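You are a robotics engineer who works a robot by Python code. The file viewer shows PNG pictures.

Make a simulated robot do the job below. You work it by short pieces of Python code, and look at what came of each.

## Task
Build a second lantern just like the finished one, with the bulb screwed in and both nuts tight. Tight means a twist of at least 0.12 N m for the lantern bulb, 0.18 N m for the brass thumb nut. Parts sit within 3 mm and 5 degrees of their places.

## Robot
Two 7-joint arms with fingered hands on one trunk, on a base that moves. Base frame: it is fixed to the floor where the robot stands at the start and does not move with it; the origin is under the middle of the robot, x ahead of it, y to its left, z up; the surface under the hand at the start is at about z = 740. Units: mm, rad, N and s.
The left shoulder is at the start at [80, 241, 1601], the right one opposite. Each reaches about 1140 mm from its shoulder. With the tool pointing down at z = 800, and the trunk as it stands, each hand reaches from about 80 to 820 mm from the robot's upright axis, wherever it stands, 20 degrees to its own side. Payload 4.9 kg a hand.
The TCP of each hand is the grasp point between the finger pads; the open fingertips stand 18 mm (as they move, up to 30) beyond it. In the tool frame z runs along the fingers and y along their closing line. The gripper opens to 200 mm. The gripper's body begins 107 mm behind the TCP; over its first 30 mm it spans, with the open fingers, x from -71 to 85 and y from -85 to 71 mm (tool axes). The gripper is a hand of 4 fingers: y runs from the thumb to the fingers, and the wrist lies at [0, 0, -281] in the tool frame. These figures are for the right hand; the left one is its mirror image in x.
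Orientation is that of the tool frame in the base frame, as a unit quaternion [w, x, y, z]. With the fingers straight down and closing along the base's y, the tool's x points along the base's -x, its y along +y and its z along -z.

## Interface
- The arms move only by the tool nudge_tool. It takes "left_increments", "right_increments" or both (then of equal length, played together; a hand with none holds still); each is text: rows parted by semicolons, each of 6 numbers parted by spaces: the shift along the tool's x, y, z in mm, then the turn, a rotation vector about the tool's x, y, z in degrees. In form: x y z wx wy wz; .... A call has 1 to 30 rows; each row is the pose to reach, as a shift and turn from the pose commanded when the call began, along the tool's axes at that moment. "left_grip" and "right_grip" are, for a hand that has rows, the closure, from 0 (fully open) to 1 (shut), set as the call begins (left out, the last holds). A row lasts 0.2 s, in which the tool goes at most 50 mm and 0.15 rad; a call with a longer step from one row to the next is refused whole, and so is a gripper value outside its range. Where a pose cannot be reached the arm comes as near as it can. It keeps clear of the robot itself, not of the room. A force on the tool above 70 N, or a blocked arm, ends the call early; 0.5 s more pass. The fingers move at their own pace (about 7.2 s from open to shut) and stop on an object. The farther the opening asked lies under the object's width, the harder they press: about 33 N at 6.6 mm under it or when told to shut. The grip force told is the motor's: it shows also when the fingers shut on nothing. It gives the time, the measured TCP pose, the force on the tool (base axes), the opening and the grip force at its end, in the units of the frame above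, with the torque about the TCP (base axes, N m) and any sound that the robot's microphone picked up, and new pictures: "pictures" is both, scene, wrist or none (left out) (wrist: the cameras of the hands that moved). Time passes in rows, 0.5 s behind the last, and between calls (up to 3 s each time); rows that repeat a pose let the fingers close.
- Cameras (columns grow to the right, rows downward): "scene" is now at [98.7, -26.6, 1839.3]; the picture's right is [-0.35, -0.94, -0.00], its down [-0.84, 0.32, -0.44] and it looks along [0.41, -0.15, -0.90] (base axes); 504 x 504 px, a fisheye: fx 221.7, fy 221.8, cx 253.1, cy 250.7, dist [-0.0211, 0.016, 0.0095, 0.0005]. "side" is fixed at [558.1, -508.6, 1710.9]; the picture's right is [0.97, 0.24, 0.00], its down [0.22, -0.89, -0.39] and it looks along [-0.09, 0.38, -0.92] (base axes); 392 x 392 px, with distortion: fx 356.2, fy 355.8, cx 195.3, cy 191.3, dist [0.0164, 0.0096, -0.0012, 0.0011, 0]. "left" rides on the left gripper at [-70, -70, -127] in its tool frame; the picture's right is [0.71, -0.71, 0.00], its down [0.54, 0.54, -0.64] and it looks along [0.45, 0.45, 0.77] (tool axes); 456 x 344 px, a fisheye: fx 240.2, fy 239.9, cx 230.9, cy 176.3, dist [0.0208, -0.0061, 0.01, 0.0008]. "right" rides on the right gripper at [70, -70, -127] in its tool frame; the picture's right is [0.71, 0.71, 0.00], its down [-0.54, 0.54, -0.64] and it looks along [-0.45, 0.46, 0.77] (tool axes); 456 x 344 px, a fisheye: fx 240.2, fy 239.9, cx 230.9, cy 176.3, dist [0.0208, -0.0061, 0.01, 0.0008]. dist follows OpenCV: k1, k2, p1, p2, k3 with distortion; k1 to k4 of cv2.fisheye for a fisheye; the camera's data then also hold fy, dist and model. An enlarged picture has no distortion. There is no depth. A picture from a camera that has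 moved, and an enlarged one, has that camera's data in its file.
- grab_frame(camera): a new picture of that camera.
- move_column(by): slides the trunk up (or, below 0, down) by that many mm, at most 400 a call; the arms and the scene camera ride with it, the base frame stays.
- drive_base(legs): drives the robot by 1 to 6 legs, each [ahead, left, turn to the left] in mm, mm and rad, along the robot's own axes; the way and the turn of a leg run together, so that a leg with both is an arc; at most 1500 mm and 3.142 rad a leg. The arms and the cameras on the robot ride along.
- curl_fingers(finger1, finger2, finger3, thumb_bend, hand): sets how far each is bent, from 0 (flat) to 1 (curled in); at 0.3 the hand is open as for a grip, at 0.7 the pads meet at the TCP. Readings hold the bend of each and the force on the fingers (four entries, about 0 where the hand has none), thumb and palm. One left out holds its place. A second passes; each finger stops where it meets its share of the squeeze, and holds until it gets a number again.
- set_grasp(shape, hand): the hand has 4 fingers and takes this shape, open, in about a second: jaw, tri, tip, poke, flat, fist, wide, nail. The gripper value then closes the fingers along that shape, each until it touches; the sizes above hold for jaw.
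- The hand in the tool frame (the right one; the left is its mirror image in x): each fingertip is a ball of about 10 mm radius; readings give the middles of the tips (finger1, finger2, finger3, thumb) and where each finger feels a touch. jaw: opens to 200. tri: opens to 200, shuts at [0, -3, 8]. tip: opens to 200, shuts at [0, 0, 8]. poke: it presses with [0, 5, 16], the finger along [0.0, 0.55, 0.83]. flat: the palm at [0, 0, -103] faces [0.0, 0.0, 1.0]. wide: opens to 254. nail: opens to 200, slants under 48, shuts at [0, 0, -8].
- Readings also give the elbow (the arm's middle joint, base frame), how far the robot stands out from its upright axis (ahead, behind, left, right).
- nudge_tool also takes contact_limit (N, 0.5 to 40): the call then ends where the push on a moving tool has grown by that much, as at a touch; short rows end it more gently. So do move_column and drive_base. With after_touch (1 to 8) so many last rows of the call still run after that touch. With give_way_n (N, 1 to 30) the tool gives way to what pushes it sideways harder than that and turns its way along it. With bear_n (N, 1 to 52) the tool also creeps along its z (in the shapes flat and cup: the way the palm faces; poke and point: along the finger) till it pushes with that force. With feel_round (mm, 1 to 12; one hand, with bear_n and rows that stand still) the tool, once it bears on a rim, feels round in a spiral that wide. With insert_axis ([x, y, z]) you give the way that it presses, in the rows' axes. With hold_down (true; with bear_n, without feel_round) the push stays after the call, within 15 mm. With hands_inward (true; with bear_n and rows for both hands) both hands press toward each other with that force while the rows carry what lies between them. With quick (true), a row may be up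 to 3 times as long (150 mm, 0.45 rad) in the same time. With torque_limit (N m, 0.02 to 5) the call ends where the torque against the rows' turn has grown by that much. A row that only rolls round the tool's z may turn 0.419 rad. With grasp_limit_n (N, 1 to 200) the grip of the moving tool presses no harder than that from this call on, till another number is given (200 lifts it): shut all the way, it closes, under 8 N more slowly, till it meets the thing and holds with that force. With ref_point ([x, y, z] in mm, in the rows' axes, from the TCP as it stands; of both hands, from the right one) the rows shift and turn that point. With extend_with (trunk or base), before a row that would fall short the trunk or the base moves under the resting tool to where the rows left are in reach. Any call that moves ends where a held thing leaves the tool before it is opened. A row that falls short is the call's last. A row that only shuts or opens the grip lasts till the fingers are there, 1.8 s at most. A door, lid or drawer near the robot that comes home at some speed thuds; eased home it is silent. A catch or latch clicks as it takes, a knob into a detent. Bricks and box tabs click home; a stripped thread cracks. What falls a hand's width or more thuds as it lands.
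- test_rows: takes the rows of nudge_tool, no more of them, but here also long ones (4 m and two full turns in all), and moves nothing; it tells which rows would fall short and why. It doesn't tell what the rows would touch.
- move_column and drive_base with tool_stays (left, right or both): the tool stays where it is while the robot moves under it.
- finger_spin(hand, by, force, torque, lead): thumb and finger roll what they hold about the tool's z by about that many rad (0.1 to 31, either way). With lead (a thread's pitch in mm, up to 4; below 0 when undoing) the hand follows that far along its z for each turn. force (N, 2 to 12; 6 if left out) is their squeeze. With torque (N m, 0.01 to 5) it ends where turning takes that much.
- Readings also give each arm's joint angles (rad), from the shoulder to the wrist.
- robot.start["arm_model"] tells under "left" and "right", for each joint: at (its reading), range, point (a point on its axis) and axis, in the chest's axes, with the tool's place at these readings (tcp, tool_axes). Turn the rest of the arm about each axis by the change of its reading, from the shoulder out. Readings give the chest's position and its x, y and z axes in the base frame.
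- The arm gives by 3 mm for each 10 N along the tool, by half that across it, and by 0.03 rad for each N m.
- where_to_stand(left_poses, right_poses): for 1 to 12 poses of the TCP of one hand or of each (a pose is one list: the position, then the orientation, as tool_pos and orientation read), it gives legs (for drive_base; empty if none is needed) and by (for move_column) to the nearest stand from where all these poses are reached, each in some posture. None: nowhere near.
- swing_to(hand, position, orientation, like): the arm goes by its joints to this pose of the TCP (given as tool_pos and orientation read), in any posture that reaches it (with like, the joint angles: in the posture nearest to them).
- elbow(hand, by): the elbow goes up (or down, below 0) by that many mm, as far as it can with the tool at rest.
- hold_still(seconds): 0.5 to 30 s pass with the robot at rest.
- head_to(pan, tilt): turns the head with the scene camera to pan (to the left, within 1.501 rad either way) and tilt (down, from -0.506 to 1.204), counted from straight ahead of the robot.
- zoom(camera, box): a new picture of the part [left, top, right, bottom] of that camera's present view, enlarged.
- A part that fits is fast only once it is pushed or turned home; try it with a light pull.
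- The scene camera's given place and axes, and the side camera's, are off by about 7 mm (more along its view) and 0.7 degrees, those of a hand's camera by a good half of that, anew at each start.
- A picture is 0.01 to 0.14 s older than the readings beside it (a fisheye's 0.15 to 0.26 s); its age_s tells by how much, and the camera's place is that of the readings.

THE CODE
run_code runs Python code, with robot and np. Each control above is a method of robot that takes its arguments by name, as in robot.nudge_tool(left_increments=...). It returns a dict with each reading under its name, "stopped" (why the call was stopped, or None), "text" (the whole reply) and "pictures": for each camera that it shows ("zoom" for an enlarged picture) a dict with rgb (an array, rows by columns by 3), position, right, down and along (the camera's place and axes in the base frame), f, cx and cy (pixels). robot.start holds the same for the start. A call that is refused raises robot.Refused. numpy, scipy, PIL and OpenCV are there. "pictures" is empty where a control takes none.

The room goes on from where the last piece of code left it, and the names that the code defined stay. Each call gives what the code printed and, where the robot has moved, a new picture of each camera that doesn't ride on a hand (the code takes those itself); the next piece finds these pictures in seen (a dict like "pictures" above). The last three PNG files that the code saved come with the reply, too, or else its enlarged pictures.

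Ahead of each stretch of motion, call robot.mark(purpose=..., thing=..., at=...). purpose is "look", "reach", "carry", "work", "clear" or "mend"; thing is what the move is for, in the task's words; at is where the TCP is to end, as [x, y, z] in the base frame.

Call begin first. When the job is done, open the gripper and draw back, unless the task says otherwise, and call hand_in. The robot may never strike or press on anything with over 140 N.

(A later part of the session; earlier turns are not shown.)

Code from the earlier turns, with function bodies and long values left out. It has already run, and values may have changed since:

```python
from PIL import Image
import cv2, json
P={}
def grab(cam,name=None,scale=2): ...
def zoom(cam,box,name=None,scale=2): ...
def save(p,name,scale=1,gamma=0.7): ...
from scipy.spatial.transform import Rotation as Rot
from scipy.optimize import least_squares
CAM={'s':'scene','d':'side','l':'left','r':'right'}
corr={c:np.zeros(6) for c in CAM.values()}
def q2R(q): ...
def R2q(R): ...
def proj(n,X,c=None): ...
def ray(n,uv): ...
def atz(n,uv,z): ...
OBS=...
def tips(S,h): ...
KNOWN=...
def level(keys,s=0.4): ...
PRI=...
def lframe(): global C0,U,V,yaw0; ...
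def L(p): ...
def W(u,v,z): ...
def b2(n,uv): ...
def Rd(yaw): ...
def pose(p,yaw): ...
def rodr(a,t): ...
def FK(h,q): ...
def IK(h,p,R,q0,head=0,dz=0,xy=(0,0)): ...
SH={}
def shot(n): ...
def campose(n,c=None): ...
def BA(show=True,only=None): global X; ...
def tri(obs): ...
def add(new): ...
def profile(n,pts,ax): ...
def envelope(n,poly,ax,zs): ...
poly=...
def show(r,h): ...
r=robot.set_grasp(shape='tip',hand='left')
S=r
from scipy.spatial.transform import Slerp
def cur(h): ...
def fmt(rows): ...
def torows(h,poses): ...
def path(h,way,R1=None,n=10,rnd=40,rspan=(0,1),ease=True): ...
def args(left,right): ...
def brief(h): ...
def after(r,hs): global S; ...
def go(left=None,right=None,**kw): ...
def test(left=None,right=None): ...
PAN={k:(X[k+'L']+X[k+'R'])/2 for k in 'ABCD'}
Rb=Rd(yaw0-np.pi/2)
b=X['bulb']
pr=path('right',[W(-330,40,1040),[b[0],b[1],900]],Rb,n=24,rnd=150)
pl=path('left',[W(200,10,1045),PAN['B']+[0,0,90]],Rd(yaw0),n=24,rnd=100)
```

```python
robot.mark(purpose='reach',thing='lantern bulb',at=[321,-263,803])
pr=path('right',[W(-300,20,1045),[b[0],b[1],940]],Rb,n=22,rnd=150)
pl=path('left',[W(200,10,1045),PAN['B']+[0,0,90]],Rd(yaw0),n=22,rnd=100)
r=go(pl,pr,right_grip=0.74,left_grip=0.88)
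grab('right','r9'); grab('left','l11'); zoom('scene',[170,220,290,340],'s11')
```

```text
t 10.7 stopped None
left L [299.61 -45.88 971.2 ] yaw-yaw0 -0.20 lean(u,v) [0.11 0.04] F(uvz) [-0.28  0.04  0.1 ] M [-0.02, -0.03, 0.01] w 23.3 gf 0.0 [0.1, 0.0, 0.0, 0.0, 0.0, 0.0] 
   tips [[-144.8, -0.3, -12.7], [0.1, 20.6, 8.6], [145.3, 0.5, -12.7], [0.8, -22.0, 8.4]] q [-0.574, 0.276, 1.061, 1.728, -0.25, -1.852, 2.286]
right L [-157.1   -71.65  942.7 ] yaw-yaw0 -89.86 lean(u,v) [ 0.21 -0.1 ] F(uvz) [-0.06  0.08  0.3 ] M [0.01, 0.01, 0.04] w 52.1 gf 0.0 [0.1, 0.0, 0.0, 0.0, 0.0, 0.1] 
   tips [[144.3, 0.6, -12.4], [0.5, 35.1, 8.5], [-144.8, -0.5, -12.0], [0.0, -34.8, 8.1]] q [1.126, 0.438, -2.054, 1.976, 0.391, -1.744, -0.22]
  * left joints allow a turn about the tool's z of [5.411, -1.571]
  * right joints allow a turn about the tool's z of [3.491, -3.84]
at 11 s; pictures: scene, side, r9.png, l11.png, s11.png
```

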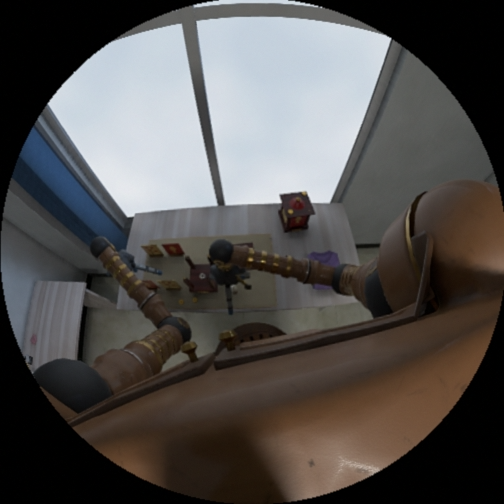

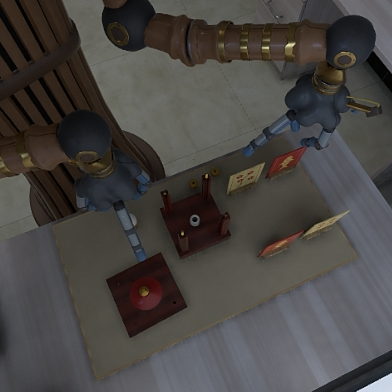

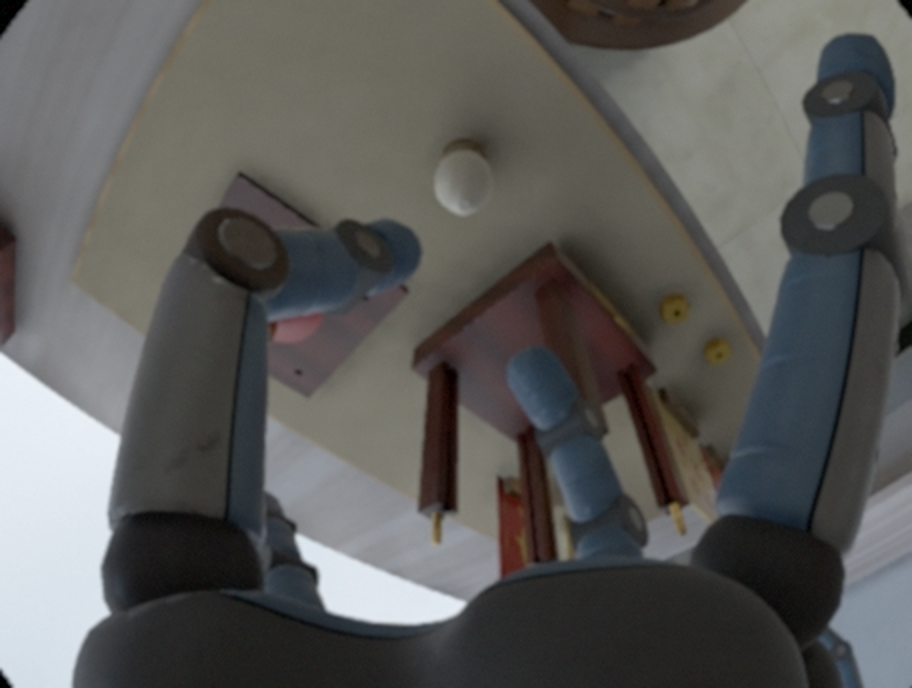

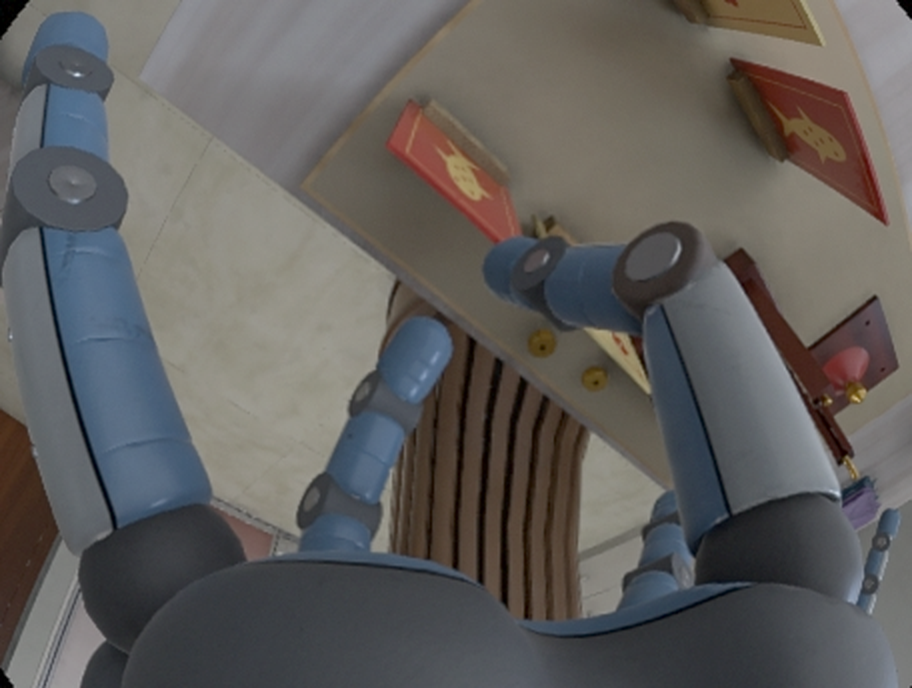

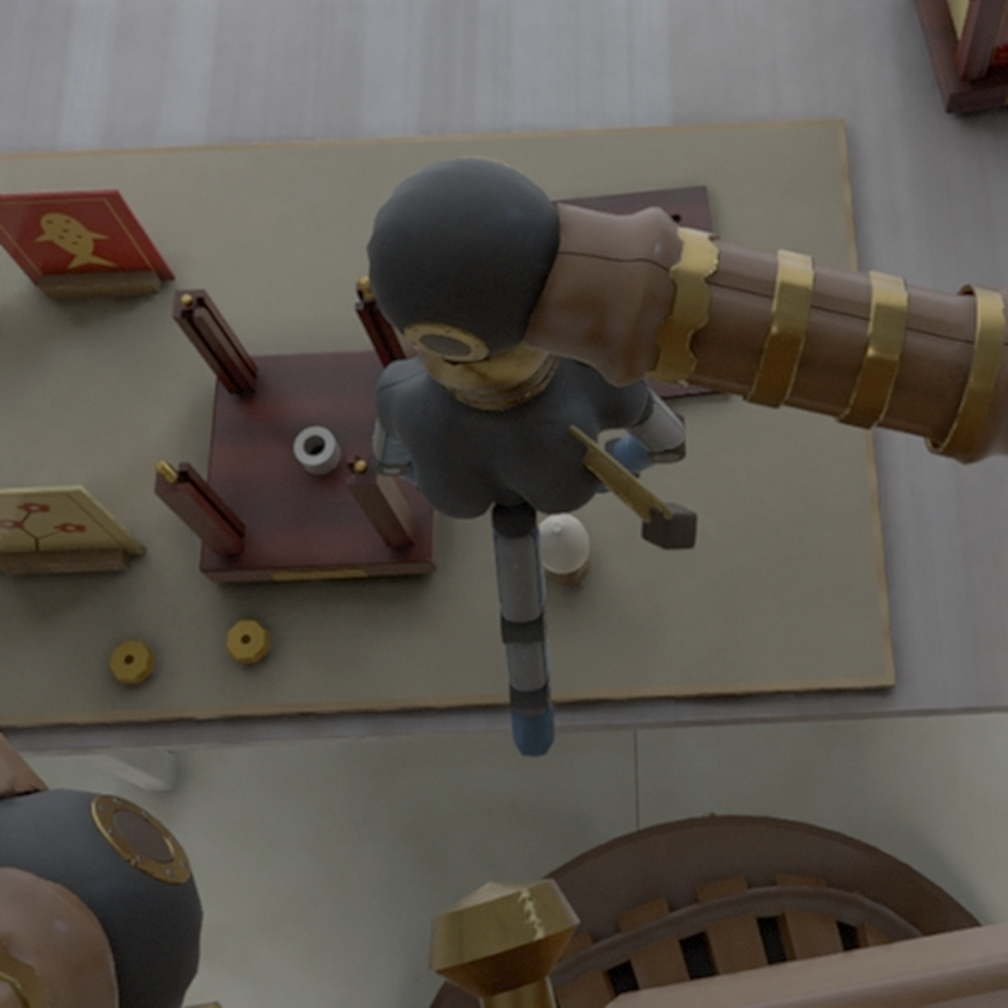

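```python
zoom('right',[202,58,262,118],'r10')
zoom('right',[310,140,375,205],'r11')
zoom('right',[200,160,360,320],'r12')
```

```text
at 11 s; pictures: r10.png, r11.png, r12.png
```

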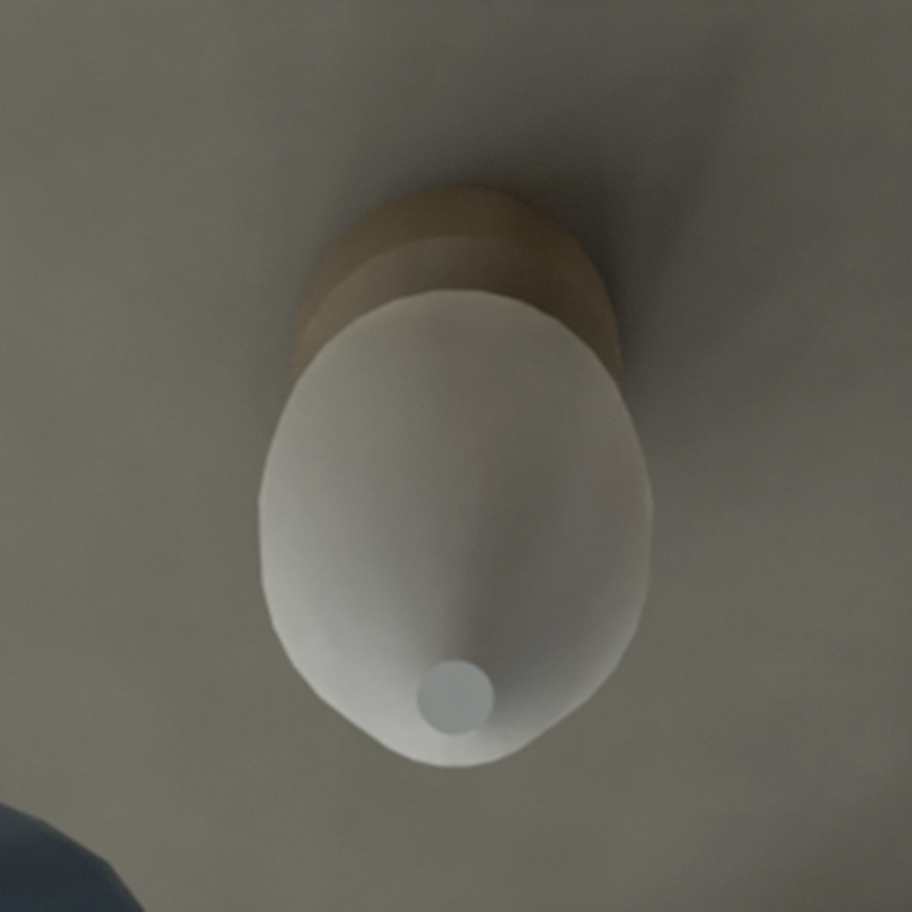

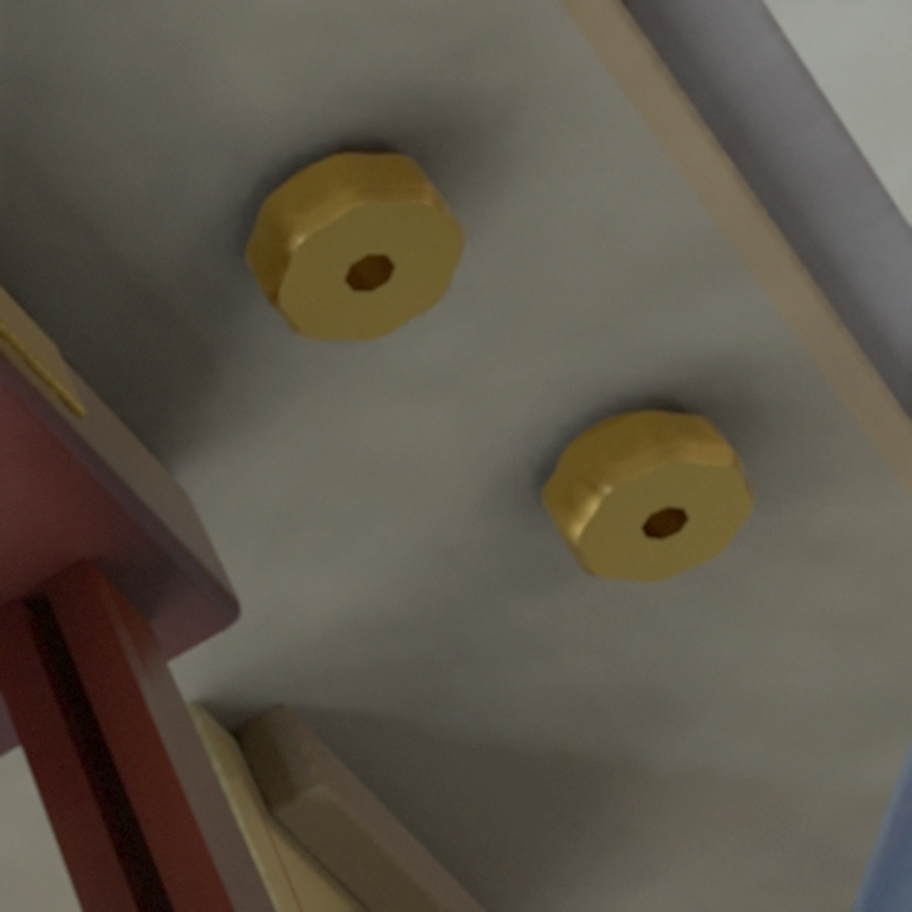

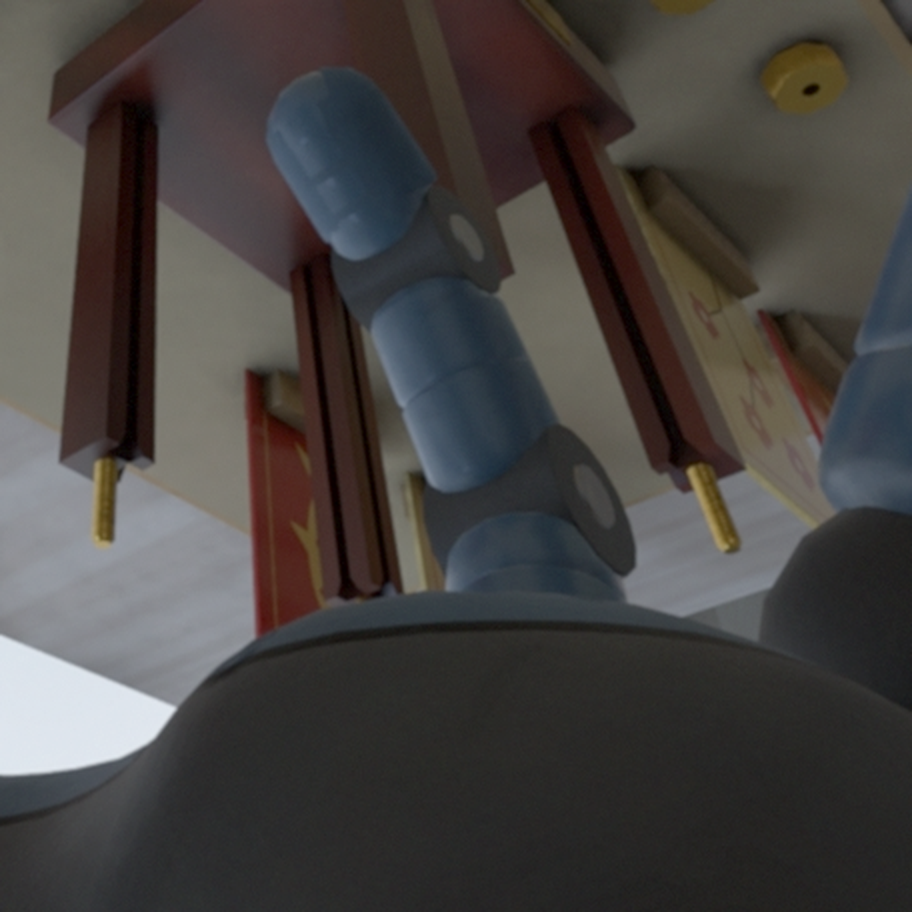

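```python
zoom('left',[145,35,315,205],'l12')
zoom('left',[356,145,456,245],'l13')
zoom('left',[345,10,456,121],'l14')
```

```text
at 11 s; pictures: l12.png, l13.png, l14.png
```

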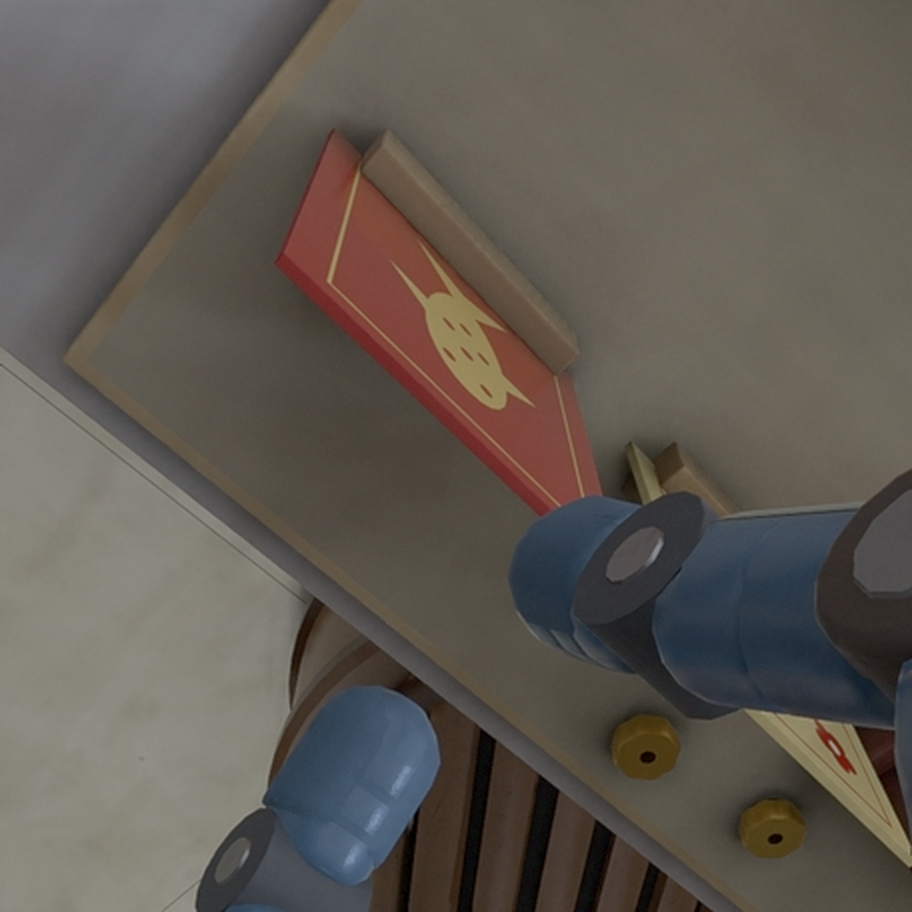

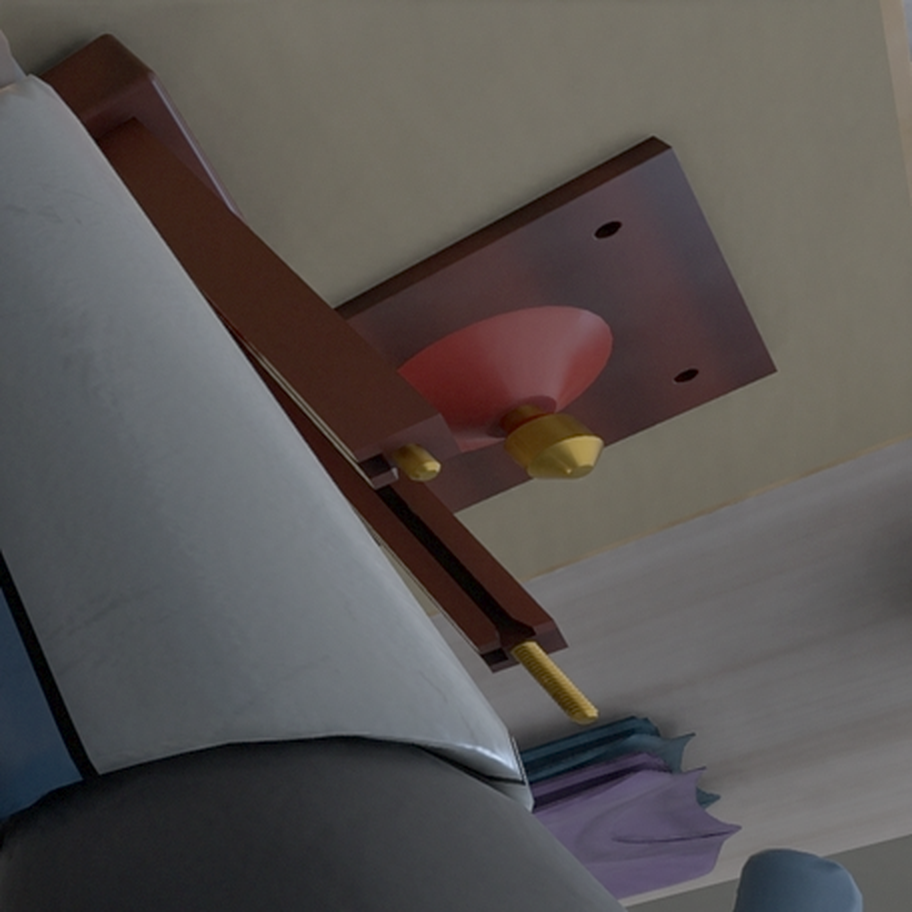

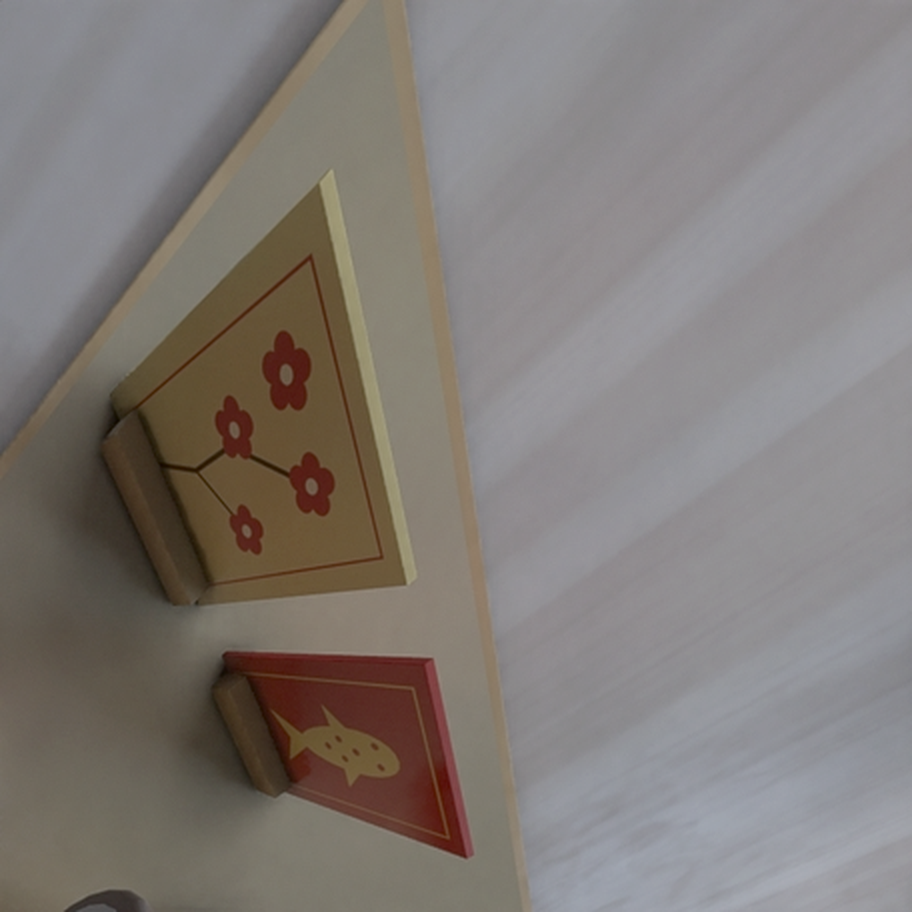

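```python
add({'bulb':{'r10':(455.5,697)},'nut2':{'r11':(370,273),'l12':(775,838)},'nut1':{'r11':(664.5,523),'l12':(647.5,757)},'FR':{'r12':(103,544),'l13':(590,719)},'NL':{'r12':(731,549)},
'BL':{'l12':(279.5,261.5)},'mNL':{'l12':(65,359)},'FL':{'l13':(430,475)},'hFL':{'l13':(608,230)},'hFR':{'l13':(686,375)},'cFL':{'l13':(671,148)},'cFR':{'l13':(777,371)},'knob':{'l13':(582,471)},
'DL':{'l14':(325.5,175)},'DR':{'l14':(411,582)},'CL':{'l14':(430,658.5)},'CR':{'l14':(470.5,855.5)}})
for n in ('s3','d2','r4'): OBS['knob'][n]=OBS['knob'][n][:2]+(4,)
BA(only=['NL','FL','FR','NR','sock','nut1','nut2','bulb','knob','hFL','BL','DL','DR','CL','CR','mNL']); lframe(); print(C0,np.degrees(yaw0))
for k in X: print(k,L(X[k]))
```

```text
bulb {'r10': array([-14.64, -19.94])}
nut2 {'r11': array([-2.97, -9.76]), 'l12': array([-0.57,  7.64])}
nut1 {'r11': array([ 0.65, -8.01]), 'l12': array([-0.84,  7.29])}
FR {'r12': array([-4.48, -2.98]), 'l13': array([-6.23,  8.5 ])}
NL {'r12': array([-0.37, -4.44])}
BL {'l12': array([ 1.67, 15.4 ])}
mNL {'l12': array([-3.03,  8.69])}
FL {'l13': array([-8.3 ,  8.15])}
hFL {'l13': array([-1.42,  9.59])}
hFR {'l13': array([-0.59,  9.62])}
cFL {'l13': array([-0.83, 10.07])}
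cFR {'l13': array([-2.02,  9.05])}
knob {'l13': array([-6.81,  5.24])}
DL {'l14': array([ 1.24, 18.59])}
DR {'l14': array([-1.86,  7.23])}
CL {'l14': array([-1.68, 13.07])}
CR {'l14': array([-1.98,  7.31])}
rms 0.6850429983856857
scene [-0.28 -7.69 -4.96] [-0.33 -0.45  0.13]
side [3.45 3.28 0.5 ] [-0.27  0.21  0.26]
left [-1.89  1.25  3.  ] [-0.2  -0.01  0.28]
right [-0.94 -0.07 -2.51] [-0.11 -0.18 -0.54]
l [ 587.5 -438.6 1186.3] [0.33 0.07 0.11] [-0.03 -0.03 -0.07]
l [ 690.6 -243.  1186.8] [-0.17 -0.48  0.14] [0.04 0.02 0.  ]
l [ 730.9  -26.6 1185.3] [-0.18 -0.08 -0.6 ] [ 0.02 -0.03  0.01]
l [ 799.   -15.4 1098.5] [-0.    0.61  0.24] [-0.04  0.04  0.09]
r [ 225.1 -250.  1066.4] [ 0.11 -0.2  -0.22] [ 0.03  0.05 -0.03]
r [ 324.4 -754.7 1190.2] [-0.12  0.14  0.06] [-0.04 -0.03 -0.01]
r [ 534.1 -623.4 1190.8] [-0.02  0.05  0.11] [ 0.   -0.02  0.01]
s [  85.9  -55.3 1839.3] [-0.02 -0.05 -0.02] [-0.   -0.01  0.01]
s [  98.7  -26.6 1839.3] [0.02 0.   0.  ] [-0.   -0.   -0.01]
NL [ 501.7  -143.91  934.39] {'s1': [0.0, -0.9], 'd0': [0.5, 0.4], 's2': [0.6, 0.3], 'l4': [0.4, 1.1], 's9': [-1.0, -0.8], 'l8': [0.4, -0.4], 'r12': [0.5, -0.2]}
FL [ 568.53 -231.5   919.61] {'s1': [-0.5, 0.4], 'd0': [-0.2, -0.5], 'l1': [2.9, -0.0], 's2': [1.2, 0.9], 'l6': [-0.5, -0.8], 's9': [-0.5, -0.8], 'l8': [1.5, 2.1], 'l13': [-1.6, -1.3]}
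FR [ 481.19 -298.36  934.82] {'s1': [-1.2, -1.4], 'd0': [0.5, 1.0], 'l1': [0.2, 2.2], 's9': [-0.5, -1.3], 'l8': [0.8, -0.6], 'r12': [-0.3, 0.2], 'l13': [-1.0, -0.3]}
NR [ 414.4  -210.98  918.92] {'s1': [-0.6, -0.5], 'd0': [-0.0, -0.2], 'l1': [1.3, 0.3], 's9': [1.0, 0.6], 'l8': [-0.3, 0.4]}
sock [ 491.39 -221.56  802.31] {'s1': [0.8, -0.2], 'd0': [0.6, 0.8], 'l1': [0.3, -0.9], 'l6': [-0.1, 0.5], 's9': [0.6, 1.0], 'l8': [-0.1, 0.1]}
nut1 [510.26 -49.24 762.3 ] {'s1': [0.8, 0.1], 'd0': [0.3, 1.2], 'l1': [0.1, 1.1], 'l2': [-0.1, 0.4], 'l5': [0.3, -0.3], 'l8': [-0.9, 0.1], 'r11': [0.4, 0.0], 'l12': [0.1, 0.3]}
nut2 [ 457.59 -101.77  762.49] {'s1': [0.1, 0.3], 'd0': [0.2, 1.2], 'l1': [-0.4, 0.8], 'l2': [-0.6, -0.1], 'l4': [-0.4, 0.4], 's9': [0.5, -0.0], 'l8': [-1.0, 0.4], 'r11': [-0.2, -0.2], 'l12': [0.3, 1.1]}
bulb [ 321.42 -262.89  830.09] {'s9': [-0.1, -0.3], 'd4': [-0.1, -1.1], 's6': [0.3, -0.3], 'l9': [-0.1, -0.5], 'r10': [-0.1, -0.0]}
knob [ 412.86 -431.41  803.03] {'s3': [2.2, 0.3], 'd2': [-1.7, 0.8], 'r4': [8.1, 4.2], 'l10': [-0.4, -0.7], 'l13': [-0.5, 0.3]}
hFL [ 490.58 -436.41  756.25] {'s3': [0.3, 0.3], 'd2': [-0.4, -0.5], 'l1': [-0.7, -0.0], 'r1': [-0.7, 0.1], 's9': [0.3, 0.7], 'r4': [-0.3, 0.2], 'l10': [-0.1, -0.0], 'l13': [0.6, 0.1]}
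BL [740.62  28.8  877.94] {'s2': [0.1, -0.1], 'd1': [0.3, -1.3], 'r2': [-1.6, 1.1], 'l2': [-0.4, -0.1], 'l5': [0.8, -0.0], 'l12': [0.3, 0.3]}
DL [ 862.41 -130.09  877.99] {'s2': [-0.5, -0.4], 'd1': [0.6, -2.6], 'r2': [-0.9, -0.9], 'l14': [0.7, 0.4]}
DR [ 783.21 -189.9   878.45] {'s2': [-2.0, -0.3], 'd1': [-1.7, 2.1], 'r2': [1.8, -1.4], 'l14': [-0.1, -1.2]}
CL [ 759.47 -209.26  877.84] {'s2': [-0.3, -0.4], 'd1': [-0.1, -0.3], 'r2': [-2.5, 1.3], 'l14': [0.2, 1.9]}
CR [ 680.46 -269.2   878.26] {'s2': [-0.7, 1.5], 'd1': [-0.4, 2.9], 'r2': [0.9, 0.4], 'l1': [-0.9, -0.6], 'l14': [0.5, 0.3]}
mNL [688.81 128.66 747.93] {'d1': [-3.0, -0.6], 'l2': [-0.8, -3.7], 'l5': [1.0, -1.0], 'l12': [-1.2, 0.2]}
[ 491.45 -221.19    0.  ] 37.42664844642683
NL [ 55.1  -55.14 934.39]
FL [ 54.94  55.03 919.61]
FR [-55.05  55.05 934.82]
NR [-54.99 -54.94 918.92]
sock [ -0.28   0.25 802.31]
nut1 [ 119.43 -125.12  762.3 ]
nut2 [  45.68 -115.42  762.49]
bulb [-160.37  -70.22  830.09]
hFL [-131.5   170.38  756.25]
hFR [-241.47  177.65  756.  ]
hNL [-138.79   60.5   756.32]
hNR [-248.78   67.61  756.28]
cFL [-105.3   193.14  756.13]
cFR [-264.18  203.66  756.1 ]
cNL [-116.24   34.12  756.15]
cNR [-274.51   44.79  755.94]
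knob [-190.17  119.18  803.03]
AL [220.12 -47.21 878.02]
AR [120.02 -47.36 878.22]
BL [349.79 -47.09 877.94]
BR [250.33 -46.75 878.3 ]
CL [220.09 153.42 877.84]
CR [120.92 152.99 878.26]
DL [349.95 153.11 877.99]
DR [250.71 152.46 878.45]
mFL [368.98 259.93 747.63]
mNL [ 369.34 -157.89  747.93]
at 11 s; pictures: none, as the robot has not moved
```

```python
def intool(n,uv,axis,val,h,pose=None):
    p,R=cur(h) if pose is None else pose; t,d=ray(n,uv); t=R.T@(t-p); d=R.T@d; return t+d*(val-t[axis])/d[axis]
k1=intool('r9',(245,243),0,11,'right'); print(k1,intool('r9',(192,252),0,11,'right'),intool('r9',(367,244),0,10,'right'))
print(intool('r9',(829,209),1,-11,'right'),intool('r9',(837,92),1,-10,'right'),intool('r9',(775,560),1,0,'right'))
assert abs(k1[1])<76
b=X['bulb']
robot.mark(purpose='reach',thing='lantern bulb',at=[float(b[0]),float(b[1]),801.0])
r=go(right=path('right',[[b[0],b[1],890],[b[0],b[1],801.3]],Rb,n=8,rspan=(0,0.4)))
grab('right','r13'); zoom('right',[165,95,305,235],'r14')
print(proj('r14',b))
```

```text
[ 11.   -74.88 -47.43] [ 11.   -81.43 -58.91] [ 10.   -50.22 -14.18]
[ 97.43 -11.   -58.3 ] [125.36 -10.   -27.57] [  59.1     0.   -102.28]
t 12.6 stopped None
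right L [-164.03  -68.6   799.2 ] yaw-yaw0 -90.15 lean(u,v) [-0.36  0.05] F(uvz) [-0.06 -0.42  0.5 ] M [0.0, 0.03, 0.04] w 52.1 gf 0.0 [0.0, 0.0, 0.1, 0.0, 0.0, 0.0] 
   tips [[144.3, 0.6, -12.4], [0.5, 35.1, 8.5], [-144.8, -0.5, -12.0], [0.0, -34.8, 8.1]] q [1.119, 0.403, -2.126, 1.634, 0.34, -1.424, -0.264]
  * right joints allow a turn about the tool's z of [3.491, -3.665]
[495.49 681.  ]
at 13 s; pictures: scene, side, r13.png, r14.png
```

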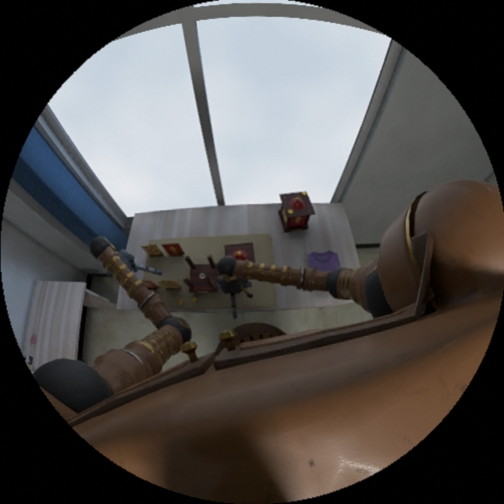

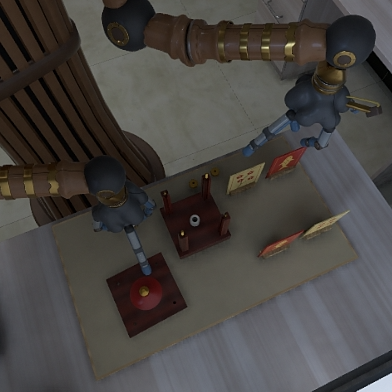

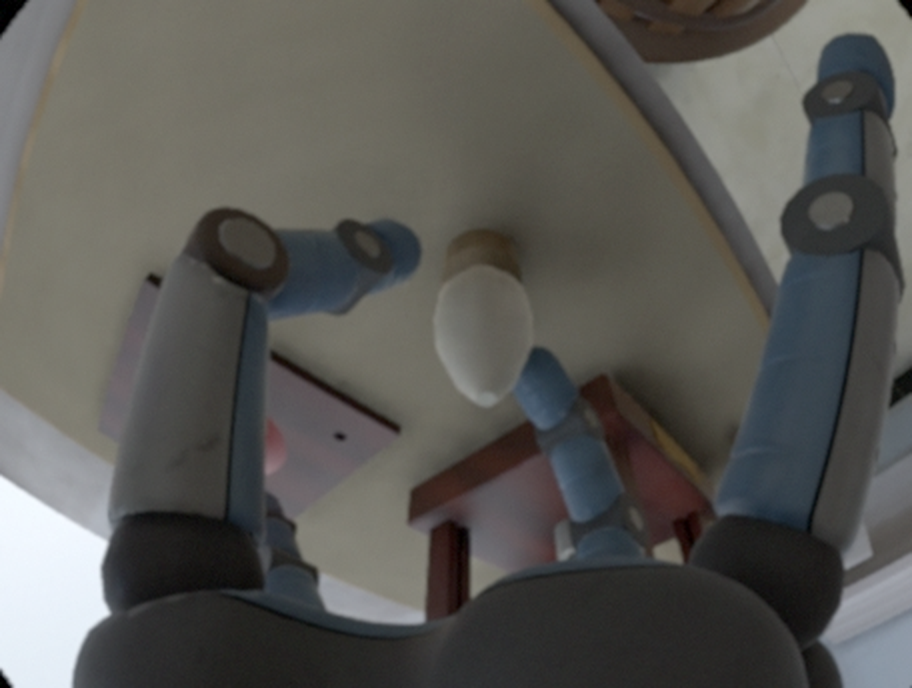

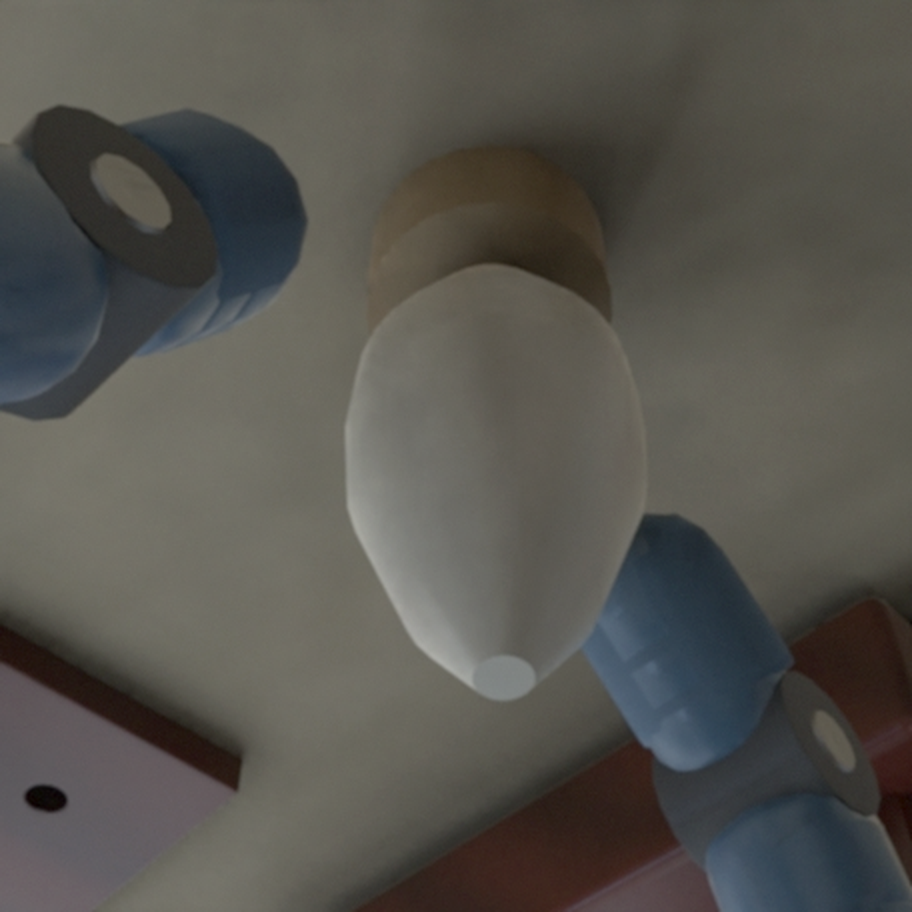

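```python
r=robot.grab_frame(camera='right'); print(r.keys(), r['text'])
# tool pose from a hand camera's given pose
def camT(p):
    R=np.array([p['right'],p['down'],p['along']]).T; U_,_,Vt=np.linalg.svd(R); return np.array(p['position']),U_@Vt
MNT={}
for h,n in(('right','r0'),('left','l0')):
    t,R=camT(P[n]); p0=np.array(robot.start[h+'_tool_pos']); R0=q2R(robot.start[h+'_orientation'])
    MNT[h]=(R0.T@(t-p0),R0.T@R); print(h,MNT[h][0],np.round(MNT[h][1].T,4).tolist())
def toolof(p,h):
    t,R=camT(p); Rt=R@MNT[h][1].T; return t-Rt@MNT[h][0],Rt
for n in ('r3','r5','r8','r9','r10','r13'):
    p,R=toolof(P[n],'right'); print(n,p,L(p),np.degrees([R[:,2]@U,R[:,2]@V]))
for n in ('l3','l7','l11'):
    p,R=toolof(P[n],'left'); print(n,p,L(p),np.degrees([R[:,2]@U,R[:,2]@V]))
add({'bulb':{'r14':(504,677.5)},'hNL':{'r14':(46,798)},'cNL':{'r14':(239,791)}})
BA(only=['sock','bulb','hNL','mNL']); lframe(); print(C0,np.degrees(yaw0),L(X['bulb']))
```

```text
dict_keys(['stopped', 'text', 'taken', 'pictures']) taken
right [  70.05  -71.15 -126.02] [[0.7072, 0.707, -0.0015], [-0.5408, 0.5396, -0.6453], [-0.4554, 0.4572, 0.7639]]
left [ -68.74  -69.2  -127.74] [[0.707, -0.7072, 0.0016], [0.5426, 0.5409, -0.6426], [0.4536, 0.4552, 0.7662]]
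r3 [ 412.05 -707.47 1063.96] [-358.59  337.91 1063.96] [-0.11 -0.14]
r5 [ 183.97 -798.46 1064.52] [-595.02  271.56 1064.52] [-0.13 -0.2 ]
r8 [ 182.96 -797.68 1062.6 ] [-595.35  270.32 1062.6 ] [-0.21 -0.2 ]
r9 [ 323.92 -261.92  940.13] [-157.8   -69.47  940.13] [-0.06 -0.14]
r10 [ 323.92 -261.92  940.13] [-157.8   -69.47  940.13] [-0.06 -0.14]
r13 [ 322.3  -267.79  798.49] [-162.66  -65.79  798.49] [-0.5   0.03]
l3 [ 645.35 -156.28 1059.28] [ 161.66   41.98 1059.28] [ 0.   -0.13]
l7 [ 569.9  -342.23 1058.89] [ -11.26  143.8  1058.89] [-0.04 -0.24]
l11 [702.42  -2.06 970.73] [300.71 -45.8  970.73] [ 0.08 -0.05]
bulb {'r14': array([-8.51,  3.5 ])}
hNL {'r14': array([-6.53,  2.73])}
cNL {'r14': array([-9.16,  1.55])}
rms 0.6837987282778811
scene [ 0.21 -7.74 -5.29] [-0.33 -0.48  0.12]
side [3.53 3.67 0.22] [-0.26  0.22  0.23]
left [-2.14  0.93  3.01] [-0.21 -0.01  0.25]
right [-1.42 -0.18 -2.38] [-0.11 -0.19 -0.56]
l [ 587.5 -438.6 1186.3] [0.34 0.03 0.13] [-0.03 -0.03 -0.08]
l [ 690.6 -243.  1186.8] [-0.17 -0.48  0.17] [0.03 0.02 0.  ]
l [ 730.9  -26.6 1185.3] [-0.21 -0.02 -0.6 ] [ 0.01 -0.03  0.01]
l [ 799.   -15.4 1098.5] [0.01 0.51 0.18] [-0.03  0.04  0.09]
r [ 224.1 -254.4  925.1] [-0.32  0.06 -0.06] [-0.01 -0.05  0.01]
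r [ 225.1 -250.  1066.4] [ 0.36 -0.26 -0.15] [ 0.03  0.09 -0.02]
r [ 324.4 -754.7 1190.2] [-0.1   0.12  0.05] [-0.03 -0.02 -0.01]
r [ 534.1 -623.4 1190.8] [0.02 0.05 0.13] [-0.   -0.01  0.  ]
s [  85.9  -55.3 1839.3] [-0.02 -0.05 -0.02] [-0.   -0.    0.01]
s [  98.7  -26.6 1839.3] [ 0.02  0.   -0.  ] [-0.   -0.01 -0.01]
sock [ 491.62 -221.57  801.73] {'s1': [0.8, -0.2], 'd0': [0.6, 0.8], 'l1': [0.3, -0.9], 'l6': [-0.1, 0.5], 's9': [0.6, 1.0], 'l8': [-0.1, 0.0]}
bulb [ 321.52 -263.04  829.45] {'s9': [-0.1, -0.4], 'd4': [-0.1, -0.9], 's6': [0.4, -0.3], 'l9': [0.0, -0.7], 'r10': [0.1, -0.0], 'r14': [0.1, 0.0]}
hNL [ 418.2  -353.74  755.53] {'s3': [-0.0, 0.5], 'd2': [-0.2, 0.2], 's9': [0.7, 0.3], 'r4': [0.2, -0.4], 'l10': [-0.9, -0.3], 'r14': [0.2, 0.2]}
mNL [689.05 129.08 747.36] {'d1': [-3.0, -0.6], 'l2': [-0.8, -3.7], 'l5': [1.1, -1.0], 'l12': [-1.2, 0.2]}
[ 491.66 -221.24    0.  ] 37.45015927665431 [-160.49  -70.27  829.45]
at 13 s; pictures: none, as the robot has not moved
```

```python
def sheet(items,name,cols=3,half=None):
    ims=[]
    for cam,c,sz,n in items:
        p=robot.zoom(camera=cam,box=[int(c[0]/2-sz/2),int(c[1]/2-sz/2),int(c[0]/2-sz/2)+sz,int(c[1]/2-sz/2)+sz])['pictures']['zoom']; P[n]=p
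        a=((np.asarray(p['rgb'])/255.)**0.6*255).astype(np.uint8).copy(); cv2.putText(a,n,(5,18),0,0.6,(255,255,0),1); ims.append(a)
    while len(ims)%cols: ims.append(np.zeros_like(ims[0]))
    Image.fromarray(np.vstack([np.hstack(ims[i:i+cols]) for i in range(0,len(ims),cols)])).save(name)
sheet([('right',(245,243),60,'rh0'),('right',(367,244),60,'rh1'),('right',(829,209),60,'rh2'),('right',(632,520),60,'rh3'),('right',(592,415),60,'rh4'),('right',(837,92),60,'rh5')],'a.png')
sheet([('left',(655,257),60,'lh0'),('left',(537,259),60,'lh1'),('left',(72,184),60,'lh2'),('left',(312,500),60,'lh3'),('left',(362,392),60,'lh4'),('left',(73,67),60,'lh5')],'b.png')
```

```text
at 13 s; pictures: a.png, b.png
```

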